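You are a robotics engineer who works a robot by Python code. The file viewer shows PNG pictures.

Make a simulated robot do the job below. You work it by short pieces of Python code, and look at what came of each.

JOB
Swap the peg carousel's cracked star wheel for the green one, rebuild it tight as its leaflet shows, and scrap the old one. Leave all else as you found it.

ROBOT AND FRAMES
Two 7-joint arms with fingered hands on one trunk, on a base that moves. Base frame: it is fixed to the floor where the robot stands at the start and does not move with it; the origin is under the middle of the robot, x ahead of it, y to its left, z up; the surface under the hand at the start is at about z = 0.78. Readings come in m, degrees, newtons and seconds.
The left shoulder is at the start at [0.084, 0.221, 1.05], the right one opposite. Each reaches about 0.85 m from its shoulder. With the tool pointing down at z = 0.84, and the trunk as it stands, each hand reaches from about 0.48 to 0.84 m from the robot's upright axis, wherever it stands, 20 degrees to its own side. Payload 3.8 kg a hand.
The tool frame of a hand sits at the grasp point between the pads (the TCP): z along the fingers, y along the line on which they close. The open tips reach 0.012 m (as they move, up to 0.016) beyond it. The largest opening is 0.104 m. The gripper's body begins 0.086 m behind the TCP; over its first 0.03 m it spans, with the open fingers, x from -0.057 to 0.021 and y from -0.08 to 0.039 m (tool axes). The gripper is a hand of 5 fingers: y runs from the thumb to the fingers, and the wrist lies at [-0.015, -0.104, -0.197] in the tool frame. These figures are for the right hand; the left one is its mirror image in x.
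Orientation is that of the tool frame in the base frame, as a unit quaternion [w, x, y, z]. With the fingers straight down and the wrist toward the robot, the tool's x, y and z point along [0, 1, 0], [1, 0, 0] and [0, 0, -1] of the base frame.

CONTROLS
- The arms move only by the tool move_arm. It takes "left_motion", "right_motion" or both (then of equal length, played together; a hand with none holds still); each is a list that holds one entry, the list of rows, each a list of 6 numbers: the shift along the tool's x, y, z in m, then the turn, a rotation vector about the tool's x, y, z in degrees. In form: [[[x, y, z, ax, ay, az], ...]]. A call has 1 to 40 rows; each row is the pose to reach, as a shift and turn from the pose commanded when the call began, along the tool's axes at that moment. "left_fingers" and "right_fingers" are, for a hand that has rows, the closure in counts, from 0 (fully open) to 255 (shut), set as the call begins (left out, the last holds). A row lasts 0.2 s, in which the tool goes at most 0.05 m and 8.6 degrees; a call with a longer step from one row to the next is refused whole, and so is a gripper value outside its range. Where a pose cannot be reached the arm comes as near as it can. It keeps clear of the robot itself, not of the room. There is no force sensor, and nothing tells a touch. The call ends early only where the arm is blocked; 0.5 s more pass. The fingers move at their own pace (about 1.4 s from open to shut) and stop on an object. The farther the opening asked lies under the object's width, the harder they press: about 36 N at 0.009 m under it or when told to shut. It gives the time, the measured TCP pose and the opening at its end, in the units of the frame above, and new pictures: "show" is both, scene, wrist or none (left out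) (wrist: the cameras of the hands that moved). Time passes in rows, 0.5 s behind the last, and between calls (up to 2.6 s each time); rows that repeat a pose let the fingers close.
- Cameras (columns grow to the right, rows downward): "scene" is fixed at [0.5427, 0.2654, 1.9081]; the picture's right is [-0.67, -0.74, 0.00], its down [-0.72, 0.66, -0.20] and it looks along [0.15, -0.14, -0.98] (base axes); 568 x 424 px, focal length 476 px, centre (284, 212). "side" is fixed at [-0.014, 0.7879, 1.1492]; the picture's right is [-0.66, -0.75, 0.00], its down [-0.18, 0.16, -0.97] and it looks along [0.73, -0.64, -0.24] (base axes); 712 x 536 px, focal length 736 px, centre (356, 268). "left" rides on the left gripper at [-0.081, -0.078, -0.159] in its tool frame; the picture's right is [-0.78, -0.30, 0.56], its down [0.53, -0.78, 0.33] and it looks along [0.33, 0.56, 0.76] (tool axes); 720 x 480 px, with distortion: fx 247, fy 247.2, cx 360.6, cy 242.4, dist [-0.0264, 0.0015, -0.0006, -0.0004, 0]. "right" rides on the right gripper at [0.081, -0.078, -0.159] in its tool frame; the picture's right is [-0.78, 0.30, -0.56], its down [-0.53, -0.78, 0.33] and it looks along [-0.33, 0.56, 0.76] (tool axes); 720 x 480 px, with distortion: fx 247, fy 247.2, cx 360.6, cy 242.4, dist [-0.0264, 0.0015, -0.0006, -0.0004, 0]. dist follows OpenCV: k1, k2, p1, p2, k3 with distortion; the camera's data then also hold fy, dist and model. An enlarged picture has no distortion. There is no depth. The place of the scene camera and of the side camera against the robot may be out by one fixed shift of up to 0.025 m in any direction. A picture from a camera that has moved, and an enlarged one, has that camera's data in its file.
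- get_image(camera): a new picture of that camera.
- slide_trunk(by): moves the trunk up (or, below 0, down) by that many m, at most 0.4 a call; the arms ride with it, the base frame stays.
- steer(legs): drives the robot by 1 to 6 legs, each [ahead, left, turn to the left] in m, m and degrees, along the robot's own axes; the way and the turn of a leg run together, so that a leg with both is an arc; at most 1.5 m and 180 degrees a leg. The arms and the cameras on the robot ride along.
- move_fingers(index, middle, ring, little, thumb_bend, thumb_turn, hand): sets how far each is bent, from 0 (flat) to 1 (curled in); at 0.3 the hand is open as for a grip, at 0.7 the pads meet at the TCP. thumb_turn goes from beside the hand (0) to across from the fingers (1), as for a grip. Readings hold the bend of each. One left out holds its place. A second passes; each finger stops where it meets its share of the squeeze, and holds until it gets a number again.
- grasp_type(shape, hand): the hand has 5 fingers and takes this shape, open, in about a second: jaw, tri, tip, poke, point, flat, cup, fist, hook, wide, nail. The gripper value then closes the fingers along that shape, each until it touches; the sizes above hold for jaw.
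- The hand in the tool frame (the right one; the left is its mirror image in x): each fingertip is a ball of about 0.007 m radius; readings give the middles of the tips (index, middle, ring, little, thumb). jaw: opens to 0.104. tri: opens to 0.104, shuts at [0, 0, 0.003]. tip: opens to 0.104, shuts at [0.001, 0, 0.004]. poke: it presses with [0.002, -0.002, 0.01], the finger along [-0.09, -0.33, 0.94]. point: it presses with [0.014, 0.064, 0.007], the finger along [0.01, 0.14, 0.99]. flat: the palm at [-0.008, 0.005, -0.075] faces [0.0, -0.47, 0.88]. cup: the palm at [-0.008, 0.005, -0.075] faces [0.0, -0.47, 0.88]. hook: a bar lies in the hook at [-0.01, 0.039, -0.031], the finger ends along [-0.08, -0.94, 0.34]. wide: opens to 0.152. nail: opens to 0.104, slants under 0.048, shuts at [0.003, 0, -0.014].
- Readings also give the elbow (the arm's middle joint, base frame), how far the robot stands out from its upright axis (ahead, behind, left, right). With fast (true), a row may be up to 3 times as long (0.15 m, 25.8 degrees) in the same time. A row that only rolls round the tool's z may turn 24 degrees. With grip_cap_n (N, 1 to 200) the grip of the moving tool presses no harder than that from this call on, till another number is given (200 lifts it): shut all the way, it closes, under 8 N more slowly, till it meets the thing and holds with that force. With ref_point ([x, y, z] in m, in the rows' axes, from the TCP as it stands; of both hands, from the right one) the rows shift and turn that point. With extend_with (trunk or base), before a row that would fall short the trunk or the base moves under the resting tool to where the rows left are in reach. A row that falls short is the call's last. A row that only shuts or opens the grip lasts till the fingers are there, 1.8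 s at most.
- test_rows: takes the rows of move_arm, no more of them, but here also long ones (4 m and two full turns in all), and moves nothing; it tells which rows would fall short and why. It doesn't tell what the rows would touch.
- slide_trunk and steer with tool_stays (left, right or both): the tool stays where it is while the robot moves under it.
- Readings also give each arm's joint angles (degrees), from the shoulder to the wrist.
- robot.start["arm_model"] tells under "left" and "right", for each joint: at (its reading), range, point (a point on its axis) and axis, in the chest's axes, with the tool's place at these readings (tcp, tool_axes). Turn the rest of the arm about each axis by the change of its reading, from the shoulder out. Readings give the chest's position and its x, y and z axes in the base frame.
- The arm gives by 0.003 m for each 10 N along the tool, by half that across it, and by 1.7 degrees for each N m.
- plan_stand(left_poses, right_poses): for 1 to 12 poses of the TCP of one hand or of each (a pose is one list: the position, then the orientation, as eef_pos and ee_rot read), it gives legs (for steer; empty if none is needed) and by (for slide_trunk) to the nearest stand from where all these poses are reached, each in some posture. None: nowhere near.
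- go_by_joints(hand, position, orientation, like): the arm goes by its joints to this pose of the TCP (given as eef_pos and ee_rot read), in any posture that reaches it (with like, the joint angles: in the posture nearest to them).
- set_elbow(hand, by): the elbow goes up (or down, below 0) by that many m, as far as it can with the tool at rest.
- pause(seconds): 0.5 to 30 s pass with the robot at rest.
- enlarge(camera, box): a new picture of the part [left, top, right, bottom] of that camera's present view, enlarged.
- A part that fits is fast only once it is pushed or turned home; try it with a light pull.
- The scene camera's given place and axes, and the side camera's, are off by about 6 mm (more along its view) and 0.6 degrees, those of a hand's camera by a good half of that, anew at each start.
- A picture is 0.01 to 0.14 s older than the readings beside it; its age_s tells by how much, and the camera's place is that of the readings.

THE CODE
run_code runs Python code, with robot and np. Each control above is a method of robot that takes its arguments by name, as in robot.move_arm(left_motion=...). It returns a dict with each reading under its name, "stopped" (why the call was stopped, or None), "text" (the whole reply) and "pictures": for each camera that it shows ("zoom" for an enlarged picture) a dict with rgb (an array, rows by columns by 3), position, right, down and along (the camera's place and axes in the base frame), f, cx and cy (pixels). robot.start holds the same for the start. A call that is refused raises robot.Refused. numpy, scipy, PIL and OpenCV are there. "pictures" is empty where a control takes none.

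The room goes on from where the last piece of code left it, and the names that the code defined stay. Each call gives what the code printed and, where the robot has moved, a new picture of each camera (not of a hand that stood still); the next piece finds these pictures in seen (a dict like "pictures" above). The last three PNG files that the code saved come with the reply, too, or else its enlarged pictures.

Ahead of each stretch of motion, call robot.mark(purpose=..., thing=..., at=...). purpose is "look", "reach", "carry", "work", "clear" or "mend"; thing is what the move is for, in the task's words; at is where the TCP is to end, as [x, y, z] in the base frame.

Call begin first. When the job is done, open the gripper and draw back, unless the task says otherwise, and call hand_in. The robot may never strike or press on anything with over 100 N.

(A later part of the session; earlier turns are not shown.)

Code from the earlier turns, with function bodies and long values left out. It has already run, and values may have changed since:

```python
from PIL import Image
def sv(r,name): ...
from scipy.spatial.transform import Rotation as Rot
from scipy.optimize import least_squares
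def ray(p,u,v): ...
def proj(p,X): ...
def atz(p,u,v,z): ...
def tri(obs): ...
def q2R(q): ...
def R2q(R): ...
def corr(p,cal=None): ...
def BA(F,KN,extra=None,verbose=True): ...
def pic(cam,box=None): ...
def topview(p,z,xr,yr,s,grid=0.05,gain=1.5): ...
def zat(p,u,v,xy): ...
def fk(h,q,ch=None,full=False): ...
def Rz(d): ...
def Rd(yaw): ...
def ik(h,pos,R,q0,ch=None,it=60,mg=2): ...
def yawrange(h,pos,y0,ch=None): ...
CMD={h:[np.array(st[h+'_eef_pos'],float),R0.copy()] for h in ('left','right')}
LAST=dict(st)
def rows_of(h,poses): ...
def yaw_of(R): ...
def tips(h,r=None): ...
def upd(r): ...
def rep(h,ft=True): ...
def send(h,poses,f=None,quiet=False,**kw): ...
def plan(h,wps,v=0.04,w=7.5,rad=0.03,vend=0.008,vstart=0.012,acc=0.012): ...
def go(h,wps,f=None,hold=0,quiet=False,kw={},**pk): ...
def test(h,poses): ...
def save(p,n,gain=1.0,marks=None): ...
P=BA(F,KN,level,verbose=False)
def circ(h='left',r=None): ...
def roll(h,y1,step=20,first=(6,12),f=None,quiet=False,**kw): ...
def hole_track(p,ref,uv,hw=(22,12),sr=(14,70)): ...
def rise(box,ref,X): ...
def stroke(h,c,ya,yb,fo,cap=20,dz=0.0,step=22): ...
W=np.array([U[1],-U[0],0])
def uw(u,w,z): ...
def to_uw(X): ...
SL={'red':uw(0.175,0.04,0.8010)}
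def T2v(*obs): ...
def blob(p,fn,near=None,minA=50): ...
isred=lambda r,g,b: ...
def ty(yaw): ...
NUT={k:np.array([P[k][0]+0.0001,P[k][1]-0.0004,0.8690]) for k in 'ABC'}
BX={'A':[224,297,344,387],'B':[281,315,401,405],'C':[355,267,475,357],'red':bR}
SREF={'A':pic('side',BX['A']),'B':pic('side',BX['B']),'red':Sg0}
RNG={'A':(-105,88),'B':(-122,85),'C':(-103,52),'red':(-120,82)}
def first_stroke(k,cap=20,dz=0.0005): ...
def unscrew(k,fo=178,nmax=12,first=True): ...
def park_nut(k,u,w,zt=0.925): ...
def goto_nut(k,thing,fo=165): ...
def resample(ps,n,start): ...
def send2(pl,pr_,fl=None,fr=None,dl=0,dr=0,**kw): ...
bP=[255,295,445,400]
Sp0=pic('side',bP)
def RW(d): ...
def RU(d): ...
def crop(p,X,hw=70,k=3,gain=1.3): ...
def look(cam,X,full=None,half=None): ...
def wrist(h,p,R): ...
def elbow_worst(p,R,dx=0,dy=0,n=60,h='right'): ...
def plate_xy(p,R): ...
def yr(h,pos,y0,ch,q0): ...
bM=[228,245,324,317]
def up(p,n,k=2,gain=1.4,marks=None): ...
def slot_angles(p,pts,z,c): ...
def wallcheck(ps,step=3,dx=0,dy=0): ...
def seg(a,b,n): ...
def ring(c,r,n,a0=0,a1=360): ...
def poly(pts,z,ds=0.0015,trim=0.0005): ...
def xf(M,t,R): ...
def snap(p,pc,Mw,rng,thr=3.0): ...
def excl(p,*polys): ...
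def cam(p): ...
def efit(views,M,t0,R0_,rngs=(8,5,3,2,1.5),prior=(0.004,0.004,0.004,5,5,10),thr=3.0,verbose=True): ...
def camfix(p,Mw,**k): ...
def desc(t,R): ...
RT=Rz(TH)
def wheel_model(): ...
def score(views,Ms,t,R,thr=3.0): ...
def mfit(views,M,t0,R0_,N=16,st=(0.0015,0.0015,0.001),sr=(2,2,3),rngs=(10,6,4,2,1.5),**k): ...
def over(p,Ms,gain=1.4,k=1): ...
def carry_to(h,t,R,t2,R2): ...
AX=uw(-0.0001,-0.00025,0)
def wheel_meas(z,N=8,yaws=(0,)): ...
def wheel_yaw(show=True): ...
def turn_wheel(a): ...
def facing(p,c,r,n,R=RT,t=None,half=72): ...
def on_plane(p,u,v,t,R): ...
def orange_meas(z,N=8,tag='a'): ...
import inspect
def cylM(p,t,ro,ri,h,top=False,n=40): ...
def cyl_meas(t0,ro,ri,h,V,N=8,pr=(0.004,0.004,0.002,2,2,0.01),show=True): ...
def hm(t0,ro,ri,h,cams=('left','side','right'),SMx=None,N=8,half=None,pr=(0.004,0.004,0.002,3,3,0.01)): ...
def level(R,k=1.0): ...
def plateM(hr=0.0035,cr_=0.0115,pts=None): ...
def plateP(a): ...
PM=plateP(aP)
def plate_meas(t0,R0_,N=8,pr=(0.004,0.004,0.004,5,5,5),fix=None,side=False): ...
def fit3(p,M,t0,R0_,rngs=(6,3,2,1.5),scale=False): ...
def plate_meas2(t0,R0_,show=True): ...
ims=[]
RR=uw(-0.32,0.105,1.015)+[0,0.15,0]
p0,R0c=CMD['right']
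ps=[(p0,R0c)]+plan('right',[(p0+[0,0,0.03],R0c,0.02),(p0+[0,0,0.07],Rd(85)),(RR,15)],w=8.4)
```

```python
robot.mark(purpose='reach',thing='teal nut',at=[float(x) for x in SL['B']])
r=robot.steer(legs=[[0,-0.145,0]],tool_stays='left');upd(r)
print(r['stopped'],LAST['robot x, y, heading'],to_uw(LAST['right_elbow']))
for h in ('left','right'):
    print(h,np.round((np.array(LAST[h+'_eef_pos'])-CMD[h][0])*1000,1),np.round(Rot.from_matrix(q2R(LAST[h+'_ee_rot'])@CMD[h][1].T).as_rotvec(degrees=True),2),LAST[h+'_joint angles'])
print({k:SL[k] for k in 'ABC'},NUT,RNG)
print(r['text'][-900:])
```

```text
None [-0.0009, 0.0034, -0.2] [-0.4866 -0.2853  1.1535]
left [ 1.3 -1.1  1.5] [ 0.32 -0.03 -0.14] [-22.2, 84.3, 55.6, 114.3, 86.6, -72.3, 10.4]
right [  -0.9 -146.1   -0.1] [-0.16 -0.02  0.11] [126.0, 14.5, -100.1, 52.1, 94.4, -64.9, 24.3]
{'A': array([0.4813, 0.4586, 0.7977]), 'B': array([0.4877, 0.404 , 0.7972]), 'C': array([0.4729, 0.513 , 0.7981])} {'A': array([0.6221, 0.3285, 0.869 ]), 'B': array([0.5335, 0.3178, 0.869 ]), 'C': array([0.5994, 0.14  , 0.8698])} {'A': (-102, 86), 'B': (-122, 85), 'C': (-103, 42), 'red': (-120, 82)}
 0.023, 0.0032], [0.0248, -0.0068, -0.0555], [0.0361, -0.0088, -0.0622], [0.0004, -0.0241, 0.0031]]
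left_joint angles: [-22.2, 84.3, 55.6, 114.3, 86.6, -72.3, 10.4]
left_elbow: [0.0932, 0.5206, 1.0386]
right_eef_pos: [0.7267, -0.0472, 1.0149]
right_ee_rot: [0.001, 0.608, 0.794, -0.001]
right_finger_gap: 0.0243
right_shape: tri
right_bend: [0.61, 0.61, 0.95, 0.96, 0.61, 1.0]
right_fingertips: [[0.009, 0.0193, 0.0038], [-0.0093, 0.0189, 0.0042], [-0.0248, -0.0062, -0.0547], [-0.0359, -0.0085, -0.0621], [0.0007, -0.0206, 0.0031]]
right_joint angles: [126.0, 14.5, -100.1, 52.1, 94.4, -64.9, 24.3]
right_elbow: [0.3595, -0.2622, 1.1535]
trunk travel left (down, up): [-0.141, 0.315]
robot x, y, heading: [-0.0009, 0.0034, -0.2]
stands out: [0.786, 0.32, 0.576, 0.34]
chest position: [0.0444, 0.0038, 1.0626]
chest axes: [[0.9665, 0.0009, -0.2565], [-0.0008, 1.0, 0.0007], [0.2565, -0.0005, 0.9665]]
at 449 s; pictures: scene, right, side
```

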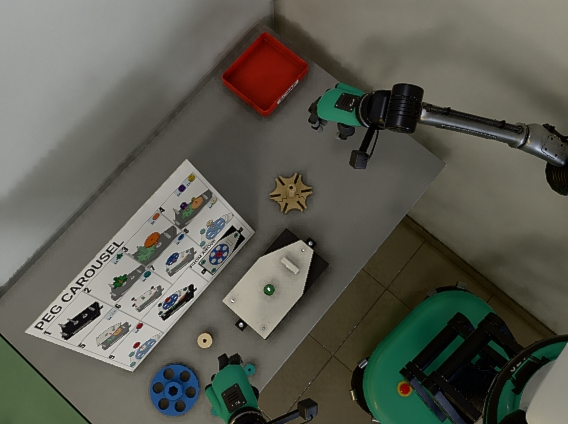

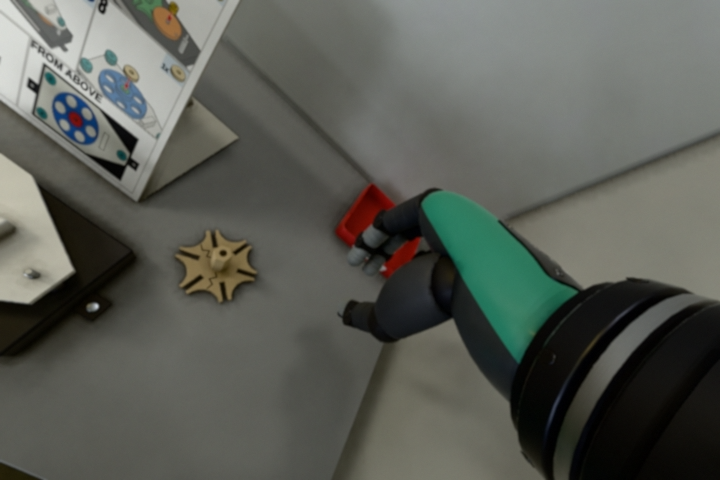

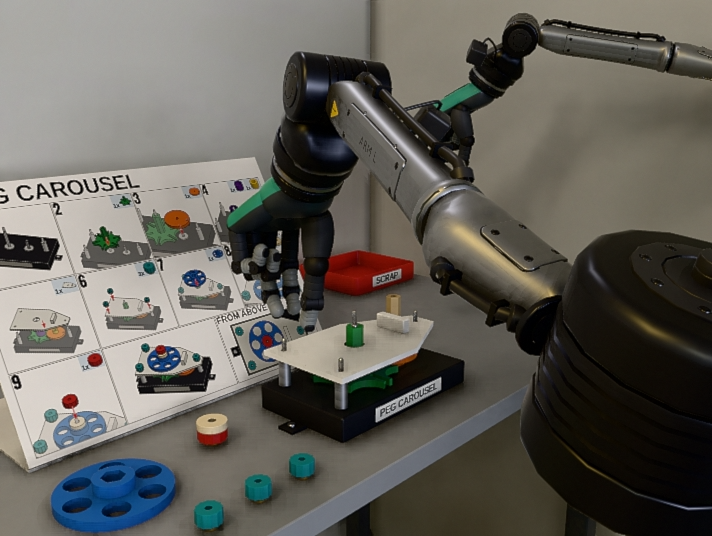

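```python
CMD['right']=[np.array(LAST['right_eef_pos']),Rd(15)]
CMD['left'][0]=CMD['left'][0]+[0.0005,-0.0005,0.0008]
S=pic('side',bP);print(S['f'],S['cx'],S['cy'])
Image.fromarray(np.hstack([Sp0['rgb'],S['rgb']])).save('a.png')
for X in (uw(0.085,-0.062,0.8535),uw(0.085,0.062,0.8535),uw(-0.13,-0.018,0.8535)):
    uv=proj(corr(Sp0),X);print(np.round(uv),np.round(hole_track(S,Sp0,uv),2))
Sn=look('side',SL['A']+[0,0,-0.005],half=70);up(Sn,'b',2,1.3)
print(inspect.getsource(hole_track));print(BX,P)
```

```text
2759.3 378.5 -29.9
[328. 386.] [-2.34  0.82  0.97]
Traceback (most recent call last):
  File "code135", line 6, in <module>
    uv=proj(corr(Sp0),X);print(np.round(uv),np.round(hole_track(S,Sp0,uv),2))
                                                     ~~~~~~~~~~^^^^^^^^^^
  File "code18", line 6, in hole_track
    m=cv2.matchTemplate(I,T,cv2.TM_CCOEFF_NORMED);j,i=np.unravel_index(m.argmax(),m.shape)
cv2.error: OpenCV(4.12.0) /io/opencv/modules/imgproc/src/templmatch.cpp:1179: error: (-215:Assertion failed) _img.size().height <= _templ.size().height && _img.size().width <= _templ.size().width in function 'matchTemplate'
at 449 s; pictures: a.png
```

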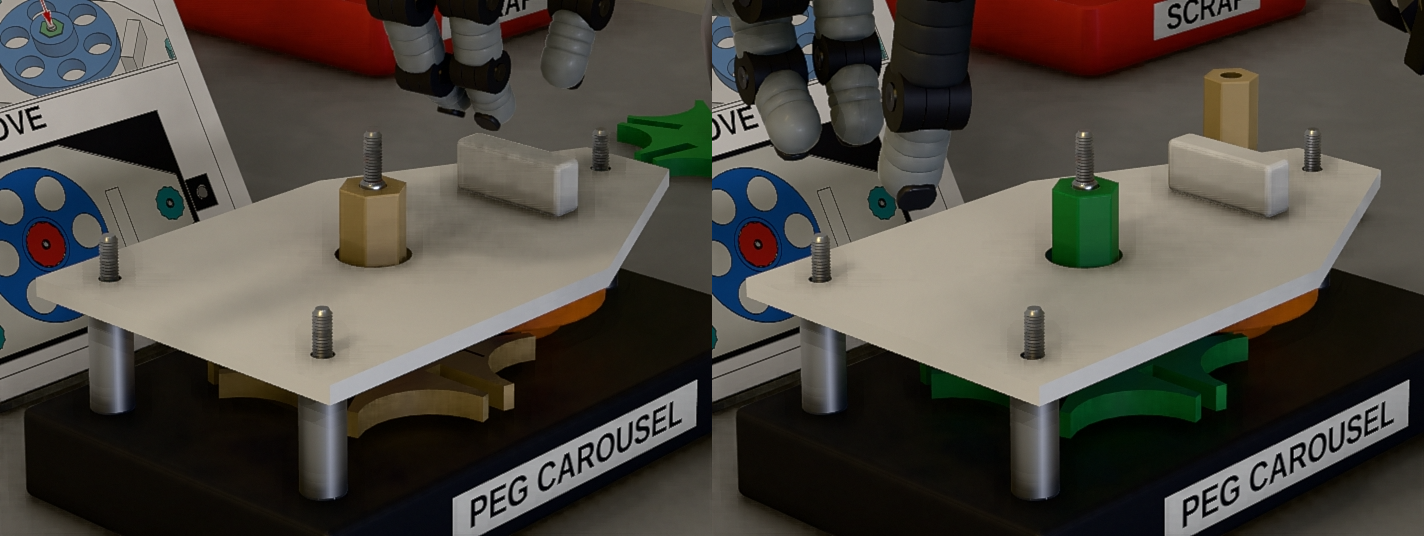

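```python
Sn=look('side',SL['A']+[0,0,-0.005],half=70);up(Sn,'b',2,1.3)
Ln=look('left',SL['B']+[0,0,-0.005]);up(Ln,'a',2,1.3)
print(BX,P)
Image.fromarray(np.hstack([SREF['B']['rgb'],SREF['C']['rgb']])).save('c.png')
```

```text
{'A': [224, 297, 344, 387], 'B': [281, 315, 401, 405], 'C': [355, 267, 475, 357], 'red': [295, 270, 415, 360]} {'A': array([0.622 , 0.3289, 0.8715]), 'B': array([0.5334, 0.3182, 0.8715]), 'C': array([0.5993, 0.1404, 0.8715]), 'red': array([0.5859, 0.2545, 0.9025]), 'tabL': array([0.5736, 0.3556, 0.7885]), 'tabR': array([0.6032, 0.1084, 0.7886]), 'plNL': array([0.5143, 0.331 , 0.8535]), 'plFL': array([0.6362, 0.3459, 0.8535]), 'plRn': array([0.584 , 0.1233, 0.8535]), 'plRf': array([0.6189, 0.1276, 0.8535]), 'plMn': array([0.5278, 0.2083, 0.8534]), 'plMf': array([0.6524, 0.222 , 0.8535]), 'bNR': array([0.5372, 0.1142, 0.811 ]), 'bFR': array([0.6654, 0.1291, 0.8109]), 'green': array([ 0.7283, -0.0736,  0.8432]), 'lab1': array([ 0.9139, -0.0704,  0.811 ]), 'lab2': array([ 0.9219, -0.1482,  0.811 ]), 'lab3': array([ 0.9137, -0.0707,  0.7932]), 'cl1': array([0.516 , 0.2835, 0.8048]), 'cl2': array([0.5297, 0.1653, 0.8048]), 'cl3': array([0.5161, 0.2835, 0.789 ]), 'cl4': array([0.5296, 0.165 , 0.7889]), 'leafBR': array([0.714 , 0.1875, 0.7851])}
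at 449 s; pictures: b.png, a.png, c.png
```

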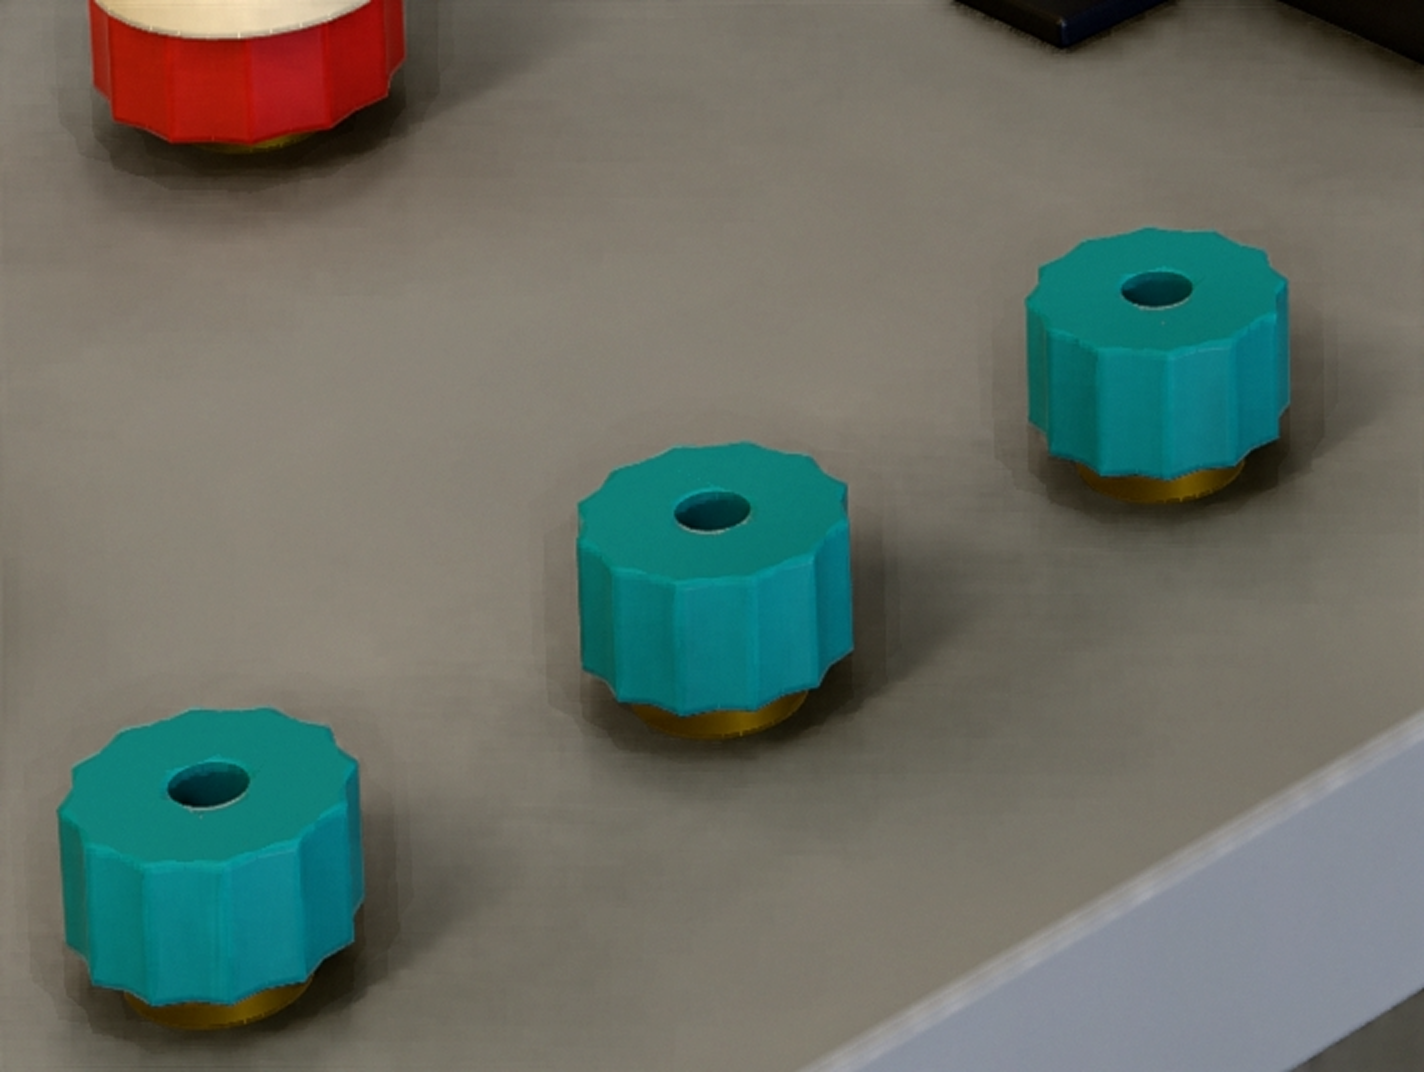

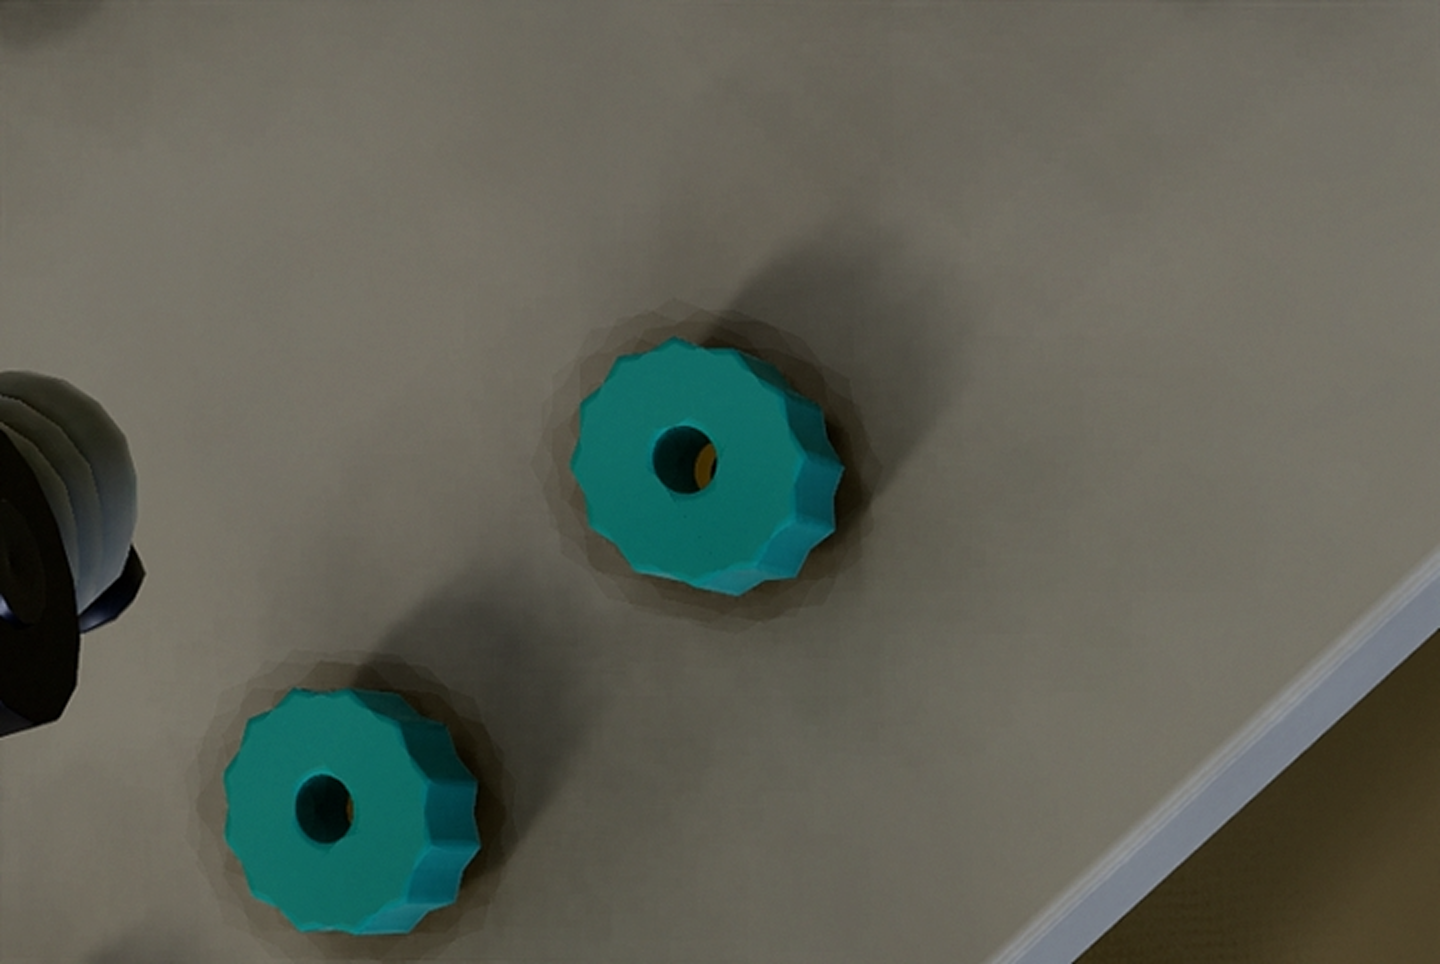

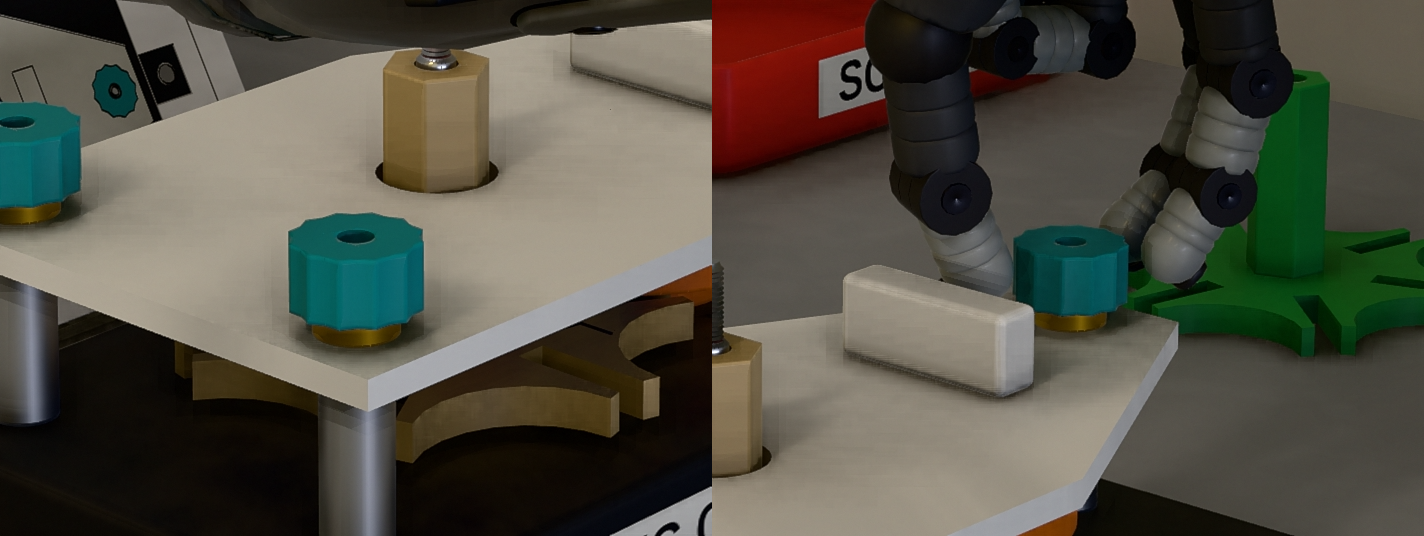

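```python
def efit2(views,Ms,t0,R0_,prior,x0=None,rngs=(6,4,2,1.5),thr=3.0,sig=1.5):
    t0=np.array(t0,float);pr=np.array(prior,float);pr[3:]=np.radians(pr[3:]);x=np.zeros(6) if x0 is None else np.array(x0,float)
    pose=lambda x:(t0+x[:3],Rot.from_rotvec(x[3:]).as_matrix()@R0_)
    for rg in rngs:
        S=[snap(p,cam(p),xf(m,*pose(x)),rg,thr) for p,m in zip(views,Ms)];fs=max(0.6,rg/4)
        def res(x):
            t,R=pose(x);r=np.concatenate([((proj(cam(p),m[ok,:3]@R.T+t)-q[ok])*n[ok]).sum(1) for p,m,(q,n,ok) in zip(views,Ms,S)])
            return np.concatenate([np.sign(r)*fs*np.sqrt(np.log1p((r/fs)**2))/sig,x/pr])
        x=least_squares(res,x,x_scale=[1e-3]*3+[0.02]*3,max_nfev=15).x
    return (*pose(x),x,float(((x/pr)**2).sum()))
def mfit2(views,Ms,t0,R0_,prior,N=12,spread=None,rngs=(10,6,4,2,1.5),quiet=False):
    rs=np.random.RandomState(2);sp=np.array(spread if spread is not None else prior,float)*0.7;sp[3:]=np.radians(sp[3:]);out=[]
    for i in range(N):
        x0=rs.randn(6)*sp*(i>0) if i<N*0.7 else max(out,key=lambda o:o[0])[3]+rs.randn(6)*sp*0.35
        t,R,x,c=efit2(views,Ms,t0,R0_,prior,x0,rngs);out.append((score(views,Ms,t,R)-0.5*c,t,R,x))
    out.sort(key=lambda o:-o[0])
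    if not quiet: print('  scores',[int(o[0]) for o in out[:6]],'of',sum(len(m) for m in Ms))
    return out[0][1],out[0][2]
def lobed(R_,d,z,n=72,a0=0,a1=360):
    a=(np.arange(n)+0.5)*360/n;a=a[((a-a0)%360)<=(a1-a0)];f=(a%30)/30
    r=R_-d*np.sin(np.pi*f);dr=-d*np.pi*np.cos(np.pi*f)/np.radians(30);th=np.radians(a)
    T_=np.stack([dr*np.cos(th)-r*np.sin(th),dr*np.sin(th)+r*np.cos(th),0*th],1);T_/=np.linalg.norm(T_,axis=1)[:,None]
    return np.hstack([np.stack([r*np.cos(th),r*np.sin(th),0*th+z],1),T_])
NS={'teal':dict(R=0.012,d=0.0008,hb=0.013,h=0.018,rc=0.008,rh=0.0033),'red':dict(R=0.0155,d=0.0010,hb=0.0138,h=0.0188,rc=0.008,rh=0.0033)}
def nutM(p,t,yaw,s):
    M=[ring([0,0,0],s['rh'],28),lobed(s['R'],s['d'],0)]
    if p['cam']!='scene':
        d=cam(p)['position']-t;a=np.degrees(np.arctan2(d[1],d[0]))-yaw;el=np.degrees(np.arctan2(d[2],np.hypot(d[0],d[1])))
        M.append(lobed(s['R'],s['d'],-s['hb'],a0=a-80,a1=a+80))
        if el<35: M.append(ring([0,0,-s['h']],s['rc'],16,a-60,a+60))
    return np.vstack(M)
def show(V,Ms,name='a.png',gain=1.3):
    ims=[over(p,m,gain) for p,m in zip(V,Ms)];ims=[np.pad(i,((0,536-i.shape[0]),(0,720-i.shape[1]),(0,0))) for i in ims]
    if len(ims)%2 and len(ims)>1: ims.append(ims[0]*0)
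    Image.fromarray(np.vstack([np.hstack(ims[i:i+2]) for i in range(0,len(ims),2)])).save(name)
def nut_fit(V,t0,kind='teal',prior=(0.002,0.002,0.0015,3,3,10),N=4,name='a.png',extra=[]):
    s=NS[kind];c=[]
    for y in (0,7.5,15,22.5):
        Ms=[nutM(p,t0,y,s) for p in V];t,R=mfit2(V,Ms,t0,Rz(y),prior,N=N,spread=(.001,.001,.001,1,1,3),quiet=True);c.append((score(V,Ms,t,R),t,R,Ms))
    c.sort(key=lambda o:-o[0]);_,t,R,Ms=c[0]
    print('nut',[int(o[0]) for o in c],'/',sum(len(m) for m in Ms),desc(t,R),'bottom',np.round(to_uw(t-R[:,2]*s['h'])*1000,2))
    if name: show(V,[[xf(m,t,R)]+extra for m in Ms],name)
    return t,R
NP={}
for k in 'BAC':
    t0=SL[k]*[1,1,0]+[0,0,0.800];V=[look('side',t0-[0,0,0.008]),look('left',t0)]
    NP[k]=nut_fit(V,t0,prior=(0.002,0.002,0.001,0.3,0.3,10),name='a.png' if k=='B' else None)[0];print(NP[k],SL[k])
```

```text
nut [165, 164, 163, 163] / 280 uw mm [160.29 -79.2 ] z 0.7996 tilt(u,w) 0.02 0.08 yaw-TH 16.51 bottom [160.28 -79.23 781.57]
[0.4885 0.4044 0.7996] [0.4877 0.404  0.7972]
nut [154, 152, 151, 150] / 280 uw mm [214.45 -78.99] z 0.7996 tilt(u,w) -0.04 -0.02 yaw-TH 10.00 bottom [214.46 -78.98 781.63]
[0.4824 0.4582 0.7996] [0.4813 0.4586 0.7977]
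nut [148, 147, 146, 143] / 280 uw mm [271.27 -81.74] z 0.7999 tilt(u,w) -0.07 0.13 yaw-TH -1.01 bottom [271.29 -81.78 781.86]
[0.473  0.5143 0.7999] [0.4729 0.513  0.7981]
at 449 s; pictures: a.png
```

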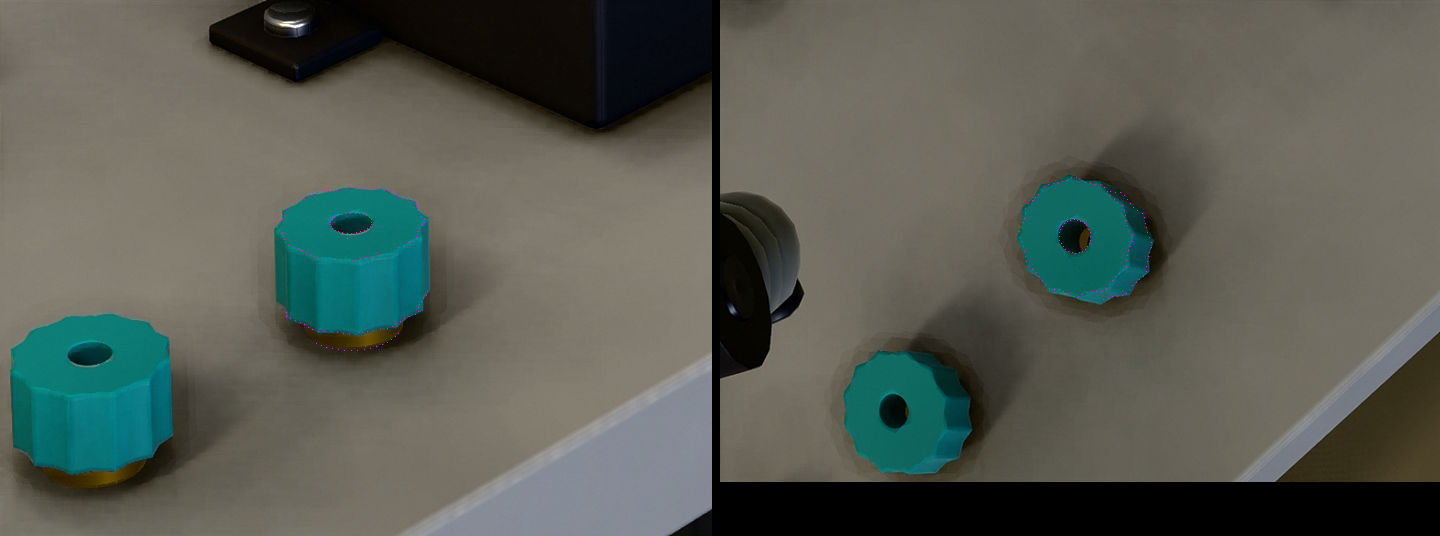

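```python
def nut_hover(k,wps0=[],yaw=20,f=172,vstart=0.012):
    G=NP[k]*[1,1,0]+[0,0,0.7972]
    robot.mark(purpose='reach',thing='teal nut',at=G.tolist())
    r=go('left',wps0+[(G+[0,0,0.065],yaw),(G+[0,0,0.024],yaw)],f=f,vstart=vstart)
    t,R=nut_fit([look('left',NP[k])],NP[k],prior=(0.002,0.002,0.0005,0.3,0.3,10))
    cc,rr=circ('left');print('nut',t,'tips centre',cc,'d',np.round((t-cc)[:2]*1000,1))
    return G+np.append((t-cc)[:2],0)*0.7
G=nut_hover('B')
```

```text
left t 450.3 stop None pos [0.4889 0.4043 0.8209] yaw 20.0 err mm [ 0.4 -0.1 -0.3] rot err [ 0.2  0.3 -0. ] gap 0.0305
   tips [[-9.8, 23.2, 5.7], [9.3, 24.1, 3.7], [24.8, -6.8, -55.5], [36.1, -8.8, -62.2], [0.2, -24.6, 2.7]] bend [0.57, 0.57, 0.95, 0.96, 0.58, 1.0] q [-30.5, 82.6, 41.8, 124.3, 53.8, -66.7, 55.4]
nut [85, 84, 84, 82] / 132 uw mm [159.97 -79.9 ] z 0.7997 tilt(u,w) 0.01 0.04 yaw-TH 16.51 bottom [159.97 -79.92 781.7 ]
nut [0.4878 0.404  0.7997] tips centre [0.489  0.4053 0.8168] d [-1.2 -1.3]
at 450 s; pictures: scene, left, side, a.png
```

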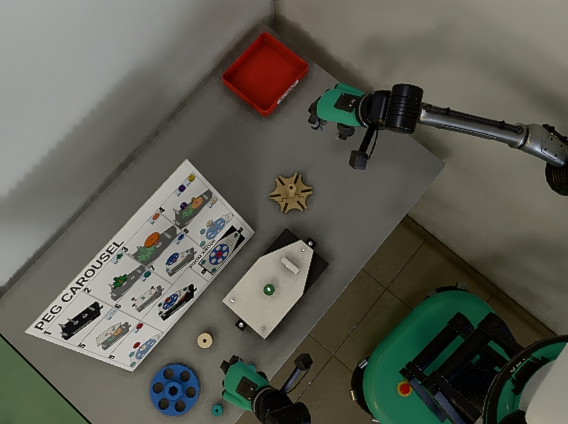

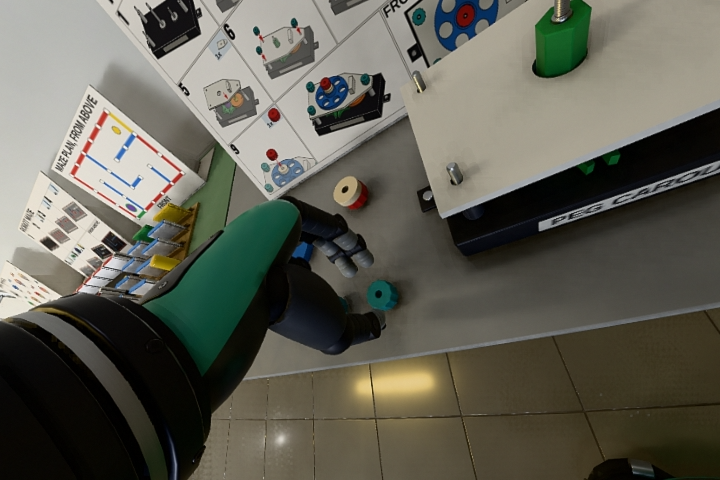

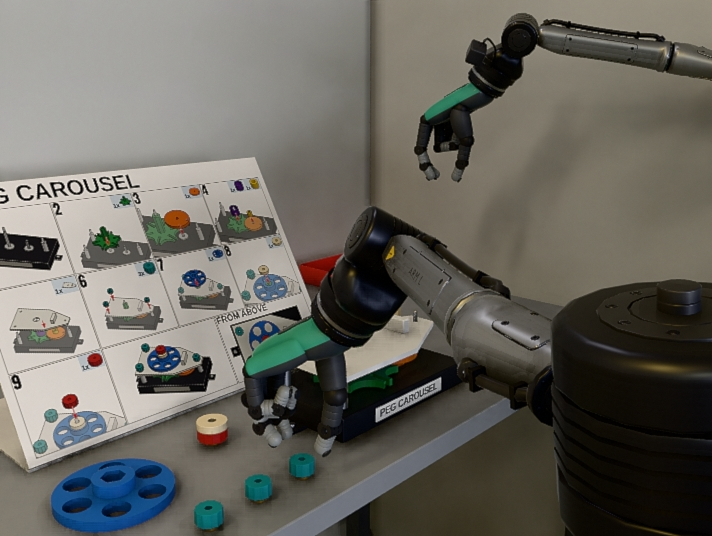

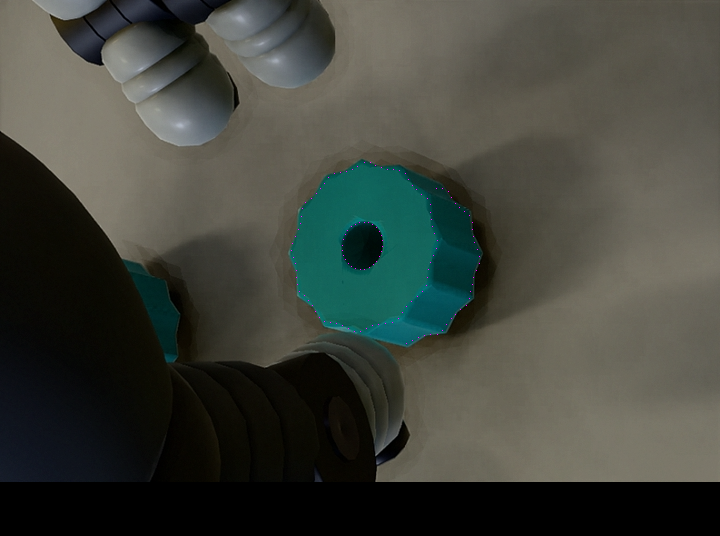

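```python
STUD={'A':uw(0.0698,0.0448,0),'B':uw(0.0698,-0.0448,0),'C':uw(-0.1149,-0.0001,0),'red':uw(0,0,0)}
tS,RS=uw(0.00049,-0.00037,0.8535),Rz(-0.07)@RT
def static(p):
    M=[xf(PM,tS,RS)];c=cam(p)['position'] if '_pc' not in p else corr(p)['position']
    pts=[(0.062,0.085),(-0.062,0.085),(-0.062,-0.04),(-0.018,-0.13),(0.018,-0.13),(0.062,-0.04)]
    for i in range(6):
        A=tS+RS@np.array([*pts[i],-0.0055]);B=tS+RS@np.array([*pts[(i+1)%6],-0.0055]);d=(B-A)/np.linalg.norm(B-A);n=np.array([d[1],-d[0],0])
        if n@(c-A)>0.03: M.append(seg(A+d*0.002,B-d*0.002,int(np.linalg.norm(B-A)/0.003)))
    for k,zt in (('A',0.867),('B',0.867),('C',0.867),('red',0.8938)):
        X=STUD[k];d=c-X;n=np.array([d[1],-d[0],0]);n/=np.linalg.norm(n)
        for s in (1,-1): M.append(seg(X+s*0.003*n+[0,0,zt-0.012],X+s*0.003*n+[0,0,zt-0.002],8))
    return np.vstack(M)
def camreg(p,Mw,N=10,prior=(0.002,0.002,0.002,0.4,0.4,0.4)):
    p.pop('_pc',None);pc=corr(p);uv=proj(pc,Mw[:,:3]);Hh,Ww=p['rgb'].shape[:2]
    Mw=Mw[(uv[:,0]>0)&(uv[:,0]<Ww)&(uv[:,1]>0)&(uv[:,1]<Hh)];c=np.array(LAST[p['cam']+'_eef_pos']);M=Mw.copy();M[:,:3]-=c
    t,R=mfit2([p],[M],c,np.eye(3),prior,N=N)
    p['_pc']=dict(pc,position=R.T@(pc['position']-t)+c,right=R.T@pc['right'],down=R.T@pc['down'],along=R.T@pc['along'])
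    print('  cam',p['cam'],np.round((t-c)*1000,2),np.round(Rot.from_matrix(R).as_rotvec(degrees=True),2))
def share(pw,p): pc=corr(p);p['_pc']=dict(pw['_pc'],f=pc['f'],cx=pc['cx'],cy=pc['cy'])
def nut_meas(k,ztop,kind='teal',cams=('side','left'),stat=None):
    t0=STUD[k]+[0,0,ztop];V=[];ex=[]
    for cn in cams:
        p=look(cn,t0-[0,0,0.012])
        if cn in('left','right'):
            pw=look(cn,t0-[0,0,0.03],half=130);Mw=(stat or static)(pw);camreg(pw,Mw);share(pw,p);show([pw],[[Mw]],'b.png');ex=[Mw]
        V.append(p)
    t,R=nut_fit(V,t0,kind,prior=(0.002,0.002,0.0015,3,3,10),extra=ex)
    print('  bottom - stud (u,w) mm',np.round((to_uw(t-R[:,2]*NS[kind]['h'])-to_uw(STUD[k]))[:2]*1000,2))
    return t,R
def nut_take(G,k,yaw0=20,f=172,cap=14,via=[]):
    go('left',[(G+[0,0,0.010],yaw0),(G,yaw0)],f=f,v=0.012,quiet=True)
    send('left',[(G,Rd(yaw0))],255,grip_cap_n=cap)
    c=STUD[k];ya=RNG[k][1]-2
    robot.mark(purpose='carry',thing='teal nut',at=[float(c[0]),float(c[1]),0.873])
    wps=[(G*[1,1,0]+[0,0,0.905],yaw0+(ya-yaw0)*0.4)]+via+[(c+[0,0,0.907],ya),(c+[0,0,0.8868],ya,0.012)]
    ps=plan('left',wps,rad=0.025,vend=0.006);r=robot.test_rows(left_motion=[rows_of('left',ps)]);print(r['text'].split('\n')[0])
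    if not r['text'].startswith('every row'): print(r['text']);return None
    return send('left',ps)
r=nut_take(G,'B')
t,R=nut_meas('B',0.8893)
```

```text
left t 452.5 stop None pos [0.4888 0.4053 0.7959] yaw 20.0 err mm [ 1.2  1.8 -1.3] rot err [ 0.2  0.1 -0. ] gap 0.0159
   tips [[-8.9, 14.1, 4.0], [9.3, 14.7, 2.4], [24.8, -7.0, -58.4], [35.7, -8.4, -64.5], [0.3, -16.6, 3.1]] bend [0.63, 0.64, 0.97, 0.98, 0.63, 1.0] q [-31.9, 83.0, 38.6, 123.8, 50.6, -63.3, 57.7]
every row is in reach
left t 455.2 stop None pos [0.5348 0.32   0.8866] yaw 82.7 err mm [ 1.5  1.5 -0.2] rot err [ 0.2 -0.  -0.3] gap 0.0141
   tips [[-9.7, 13.1, 5.3], [9.5, 14.9, 4.5], [24.9, -5.4, -64.9], [36.9, -6.2, -71.2], [0.9, -16.5, 2.9]] bend [0.64, 0.65, 1.0, 1.0, 0.63, 1.0] q [-41.6, 130.9, 53.8, 105.2, 80.4, -100.3, 130.6]
  scores [121, 120, 120, 120, 120, 119] of 184
  cam left [ 1.31 -0.99  0.03] [ 0.13 -0.1   0.02]
nut [150, 149, 149, 146] / 280 uw mm [ 71.32 -45.05] z 0.8887 tilt(u,w) 0.09 1.24 yaw-TH -3.07 bottom [ 71.29 -45.44 870.66]
  bottom - stud (u,w) mm [ 1.49 -0.64]
at 455 s; pictures: scene, left, side, b.png, a.png
```

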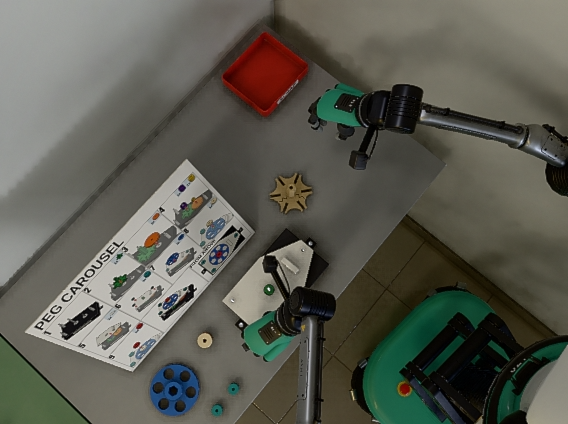

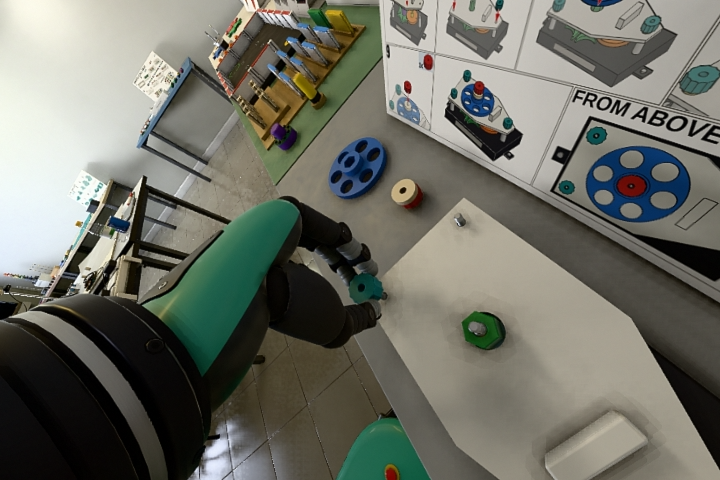

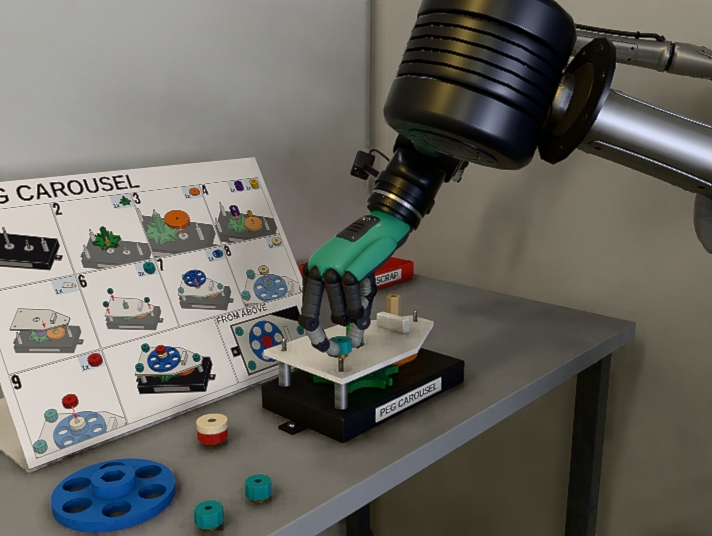

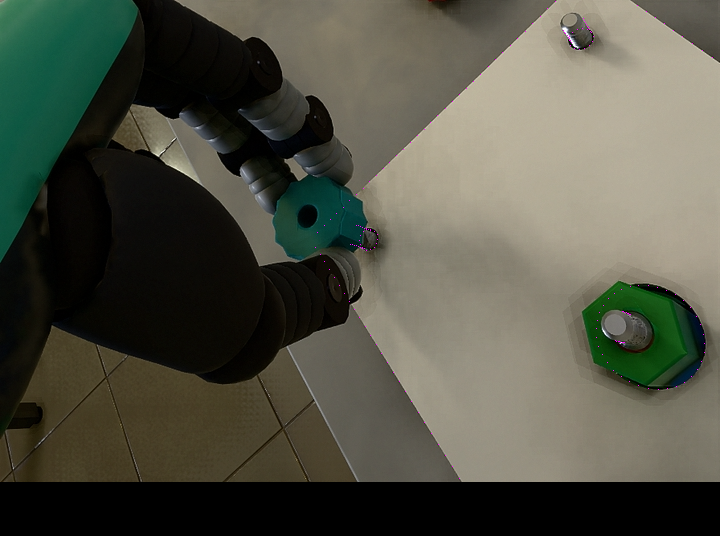

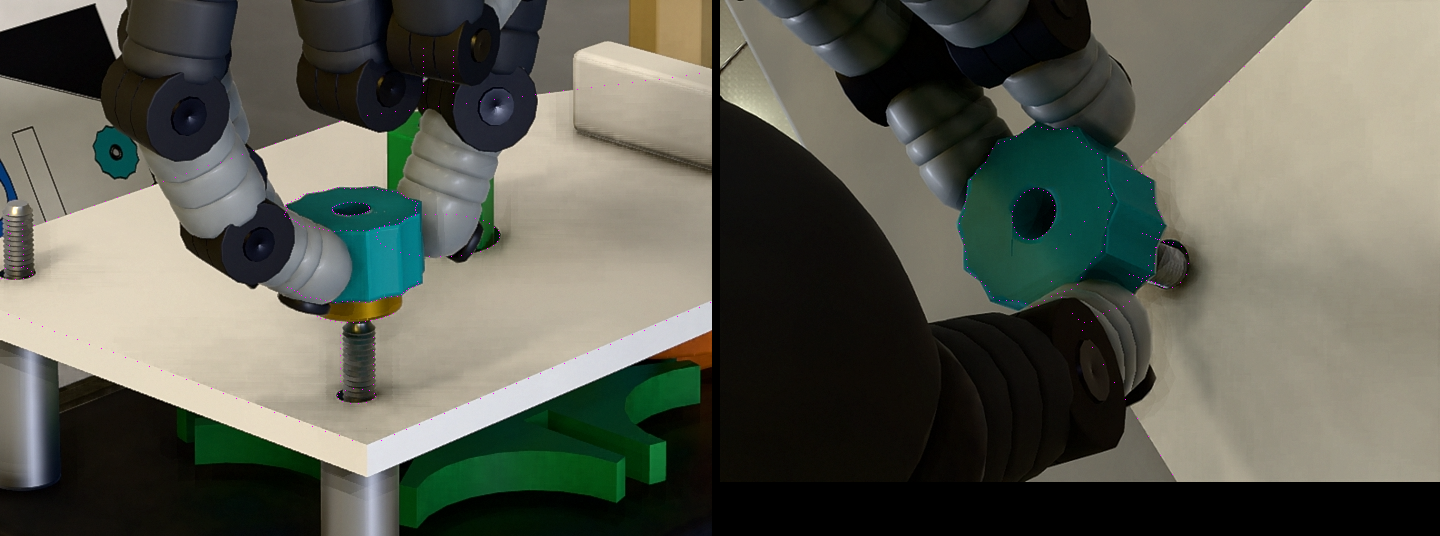

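```python
def nut_start(k,t,R,zt,dz=0.0075):
    pn,Rn=carry_to('left',t,R,STUD[k]+[0,0,t[2]-0.001],level(R,0.7))
    return send('left',[(pn,Rn),(pn+[0,0,-0.002],Rn),(pn+[0,0,-(dz-0.001)],Rn)])
r=nut_start('B',t,R,0)
t,R=nut_meas('B',t[2]-0.0075)
```

```text
left t 456.8 stop None pos [0.5345 0.3155 0.8789] yaw 82.7 err mm [ 0.8 -1.6 -0.4] rot err [ 0.   0.2 -0.3] gap 0.0146
   tips [[-8.8, 12.7, 3.9], [9.5, 14.9, 4.5], [25.0, -4.2, -65.2], [36.9, -6.2, -71.2], [1.8, -17.2, 2.8]] bend [0.65, 0.65, 1.0, 1.0, 0.63, 1.0] q [-42.0, 130.9, 53.3, 105.9, 79.6, -99.4, 131.9]
  scores [115, 115, 115, 115, 114, 104] of 182
  cam left [ 1.58 -1.4   0.14] [ 0.07 -0.04  0.03]
nut [155, 154, 146, 129] / 280 uw mm [ 69.89 -45.83] z 0.8822 tilt(u,w) 0.11 -0.71 yaw-TH -3.06 bottom [ 69.86 -45.61 864.22]
  bottom - stud (u,w) mm [ 0.06 -0.81]
at 457 s; pictures: scene, left, side, b.png, a.png
```

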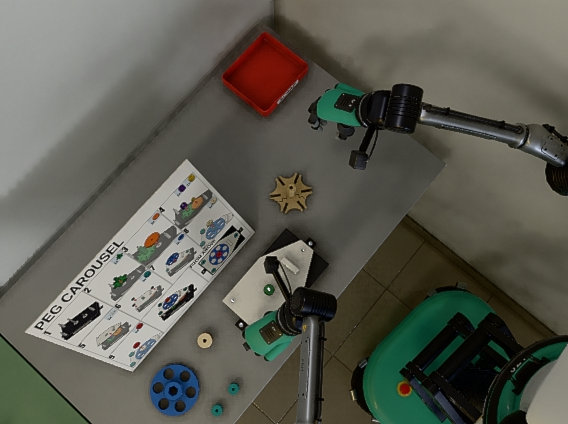

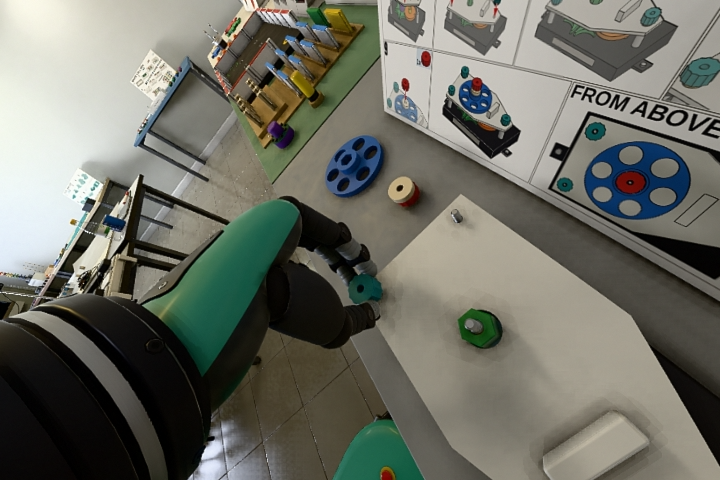

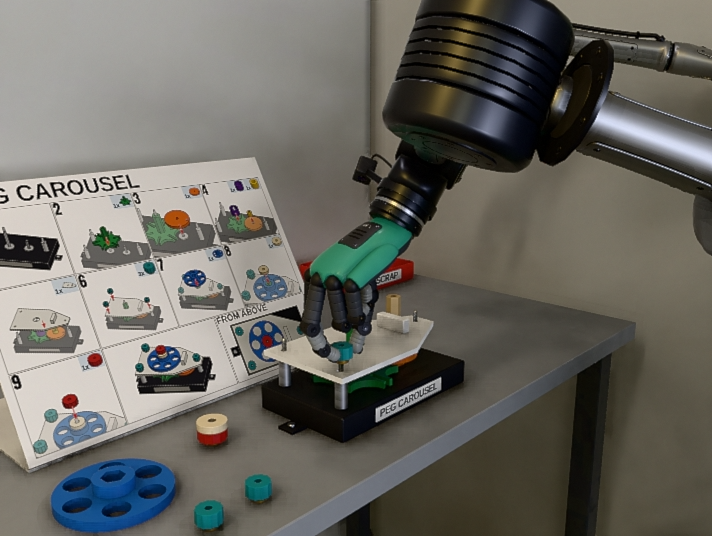

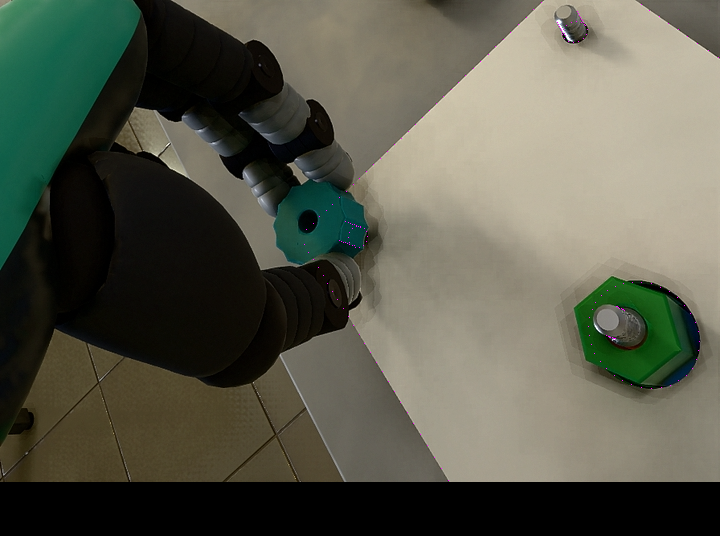

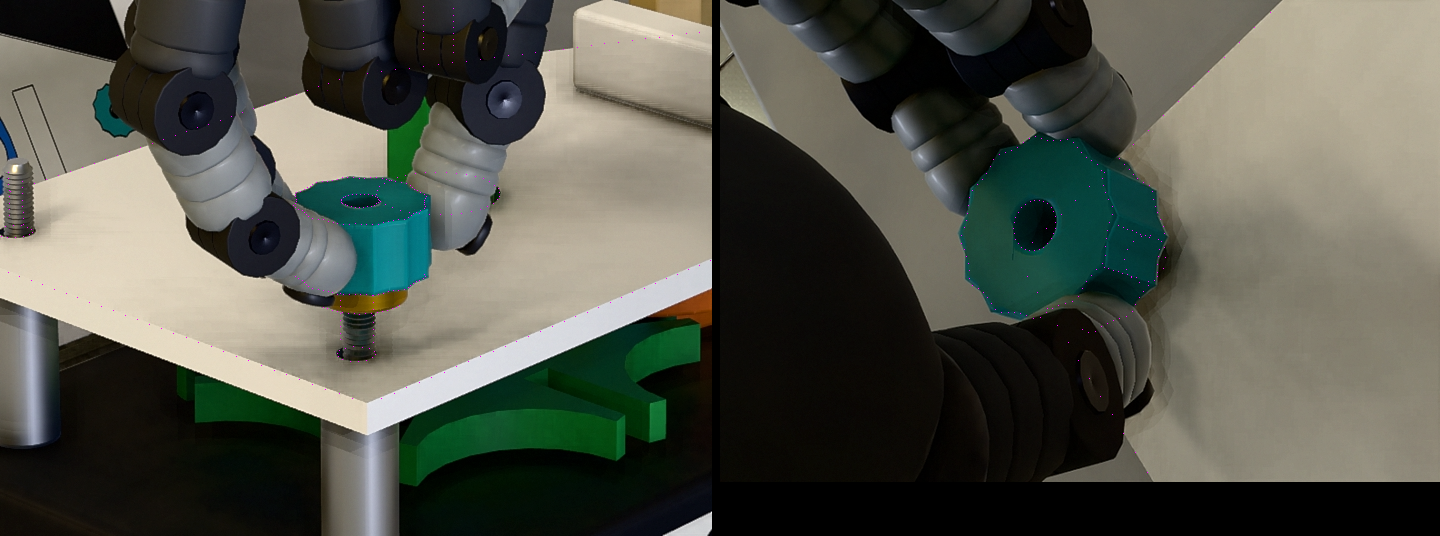

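```python
p0,R0c=CMD['left'];p1=p0+0.0007*W
r=send('left',[(p1+[0,0,-0.001],R0c),(p1+[0,0,-0.004],R0c),(p1+[0,0,-0.0063],R0c)])
t,R=nut_meas('B',0.8758)
print(rise(BX['B'],SREF['B'],P['B'])[:3])
```

```text
left t 457.8 stop None pos [0.5355 0.3173 0.8727] yaw 82.7 err mm [ 1.1  0.2 -0.3] rot err [ 0.   0.2 -0.3] gap 0.0143
   tips [[-8.8, 12.7, 3.9], [8.8, 13.9, 4.5], [25.0, -4.2, -65.2], [36.9, -6.2, -71.2], [1.8, -17.2, 2.8]] bend [0.65, 0.65, 1.0, 1.0, 0.63, 1.0] q [-42.7, 131.1, 52.9, 105.8, 79.2, -98.7, 132.3]
  scores [101, 101, 101, 101, 100, 100] of 178
  cam left [ 0.97 -0.98 -0.16] [ 0.13 -0.11  0.06]
nut [152, 151, 151, 149] / 280 uw mm [ 70.02 -45.09] z 0.8755 tilt(u,w) -0.42 0.40 yaw-TH -3.53 bottom [ 70.16 -45.22 857.55]
  bottom - stud (u,w) mm [ 0.36 -0.42]
(np.float64(3.98), np.float64(-0.1), 0.93)
at 458 s; pictures: scene, left, side, b.png, a.png
```

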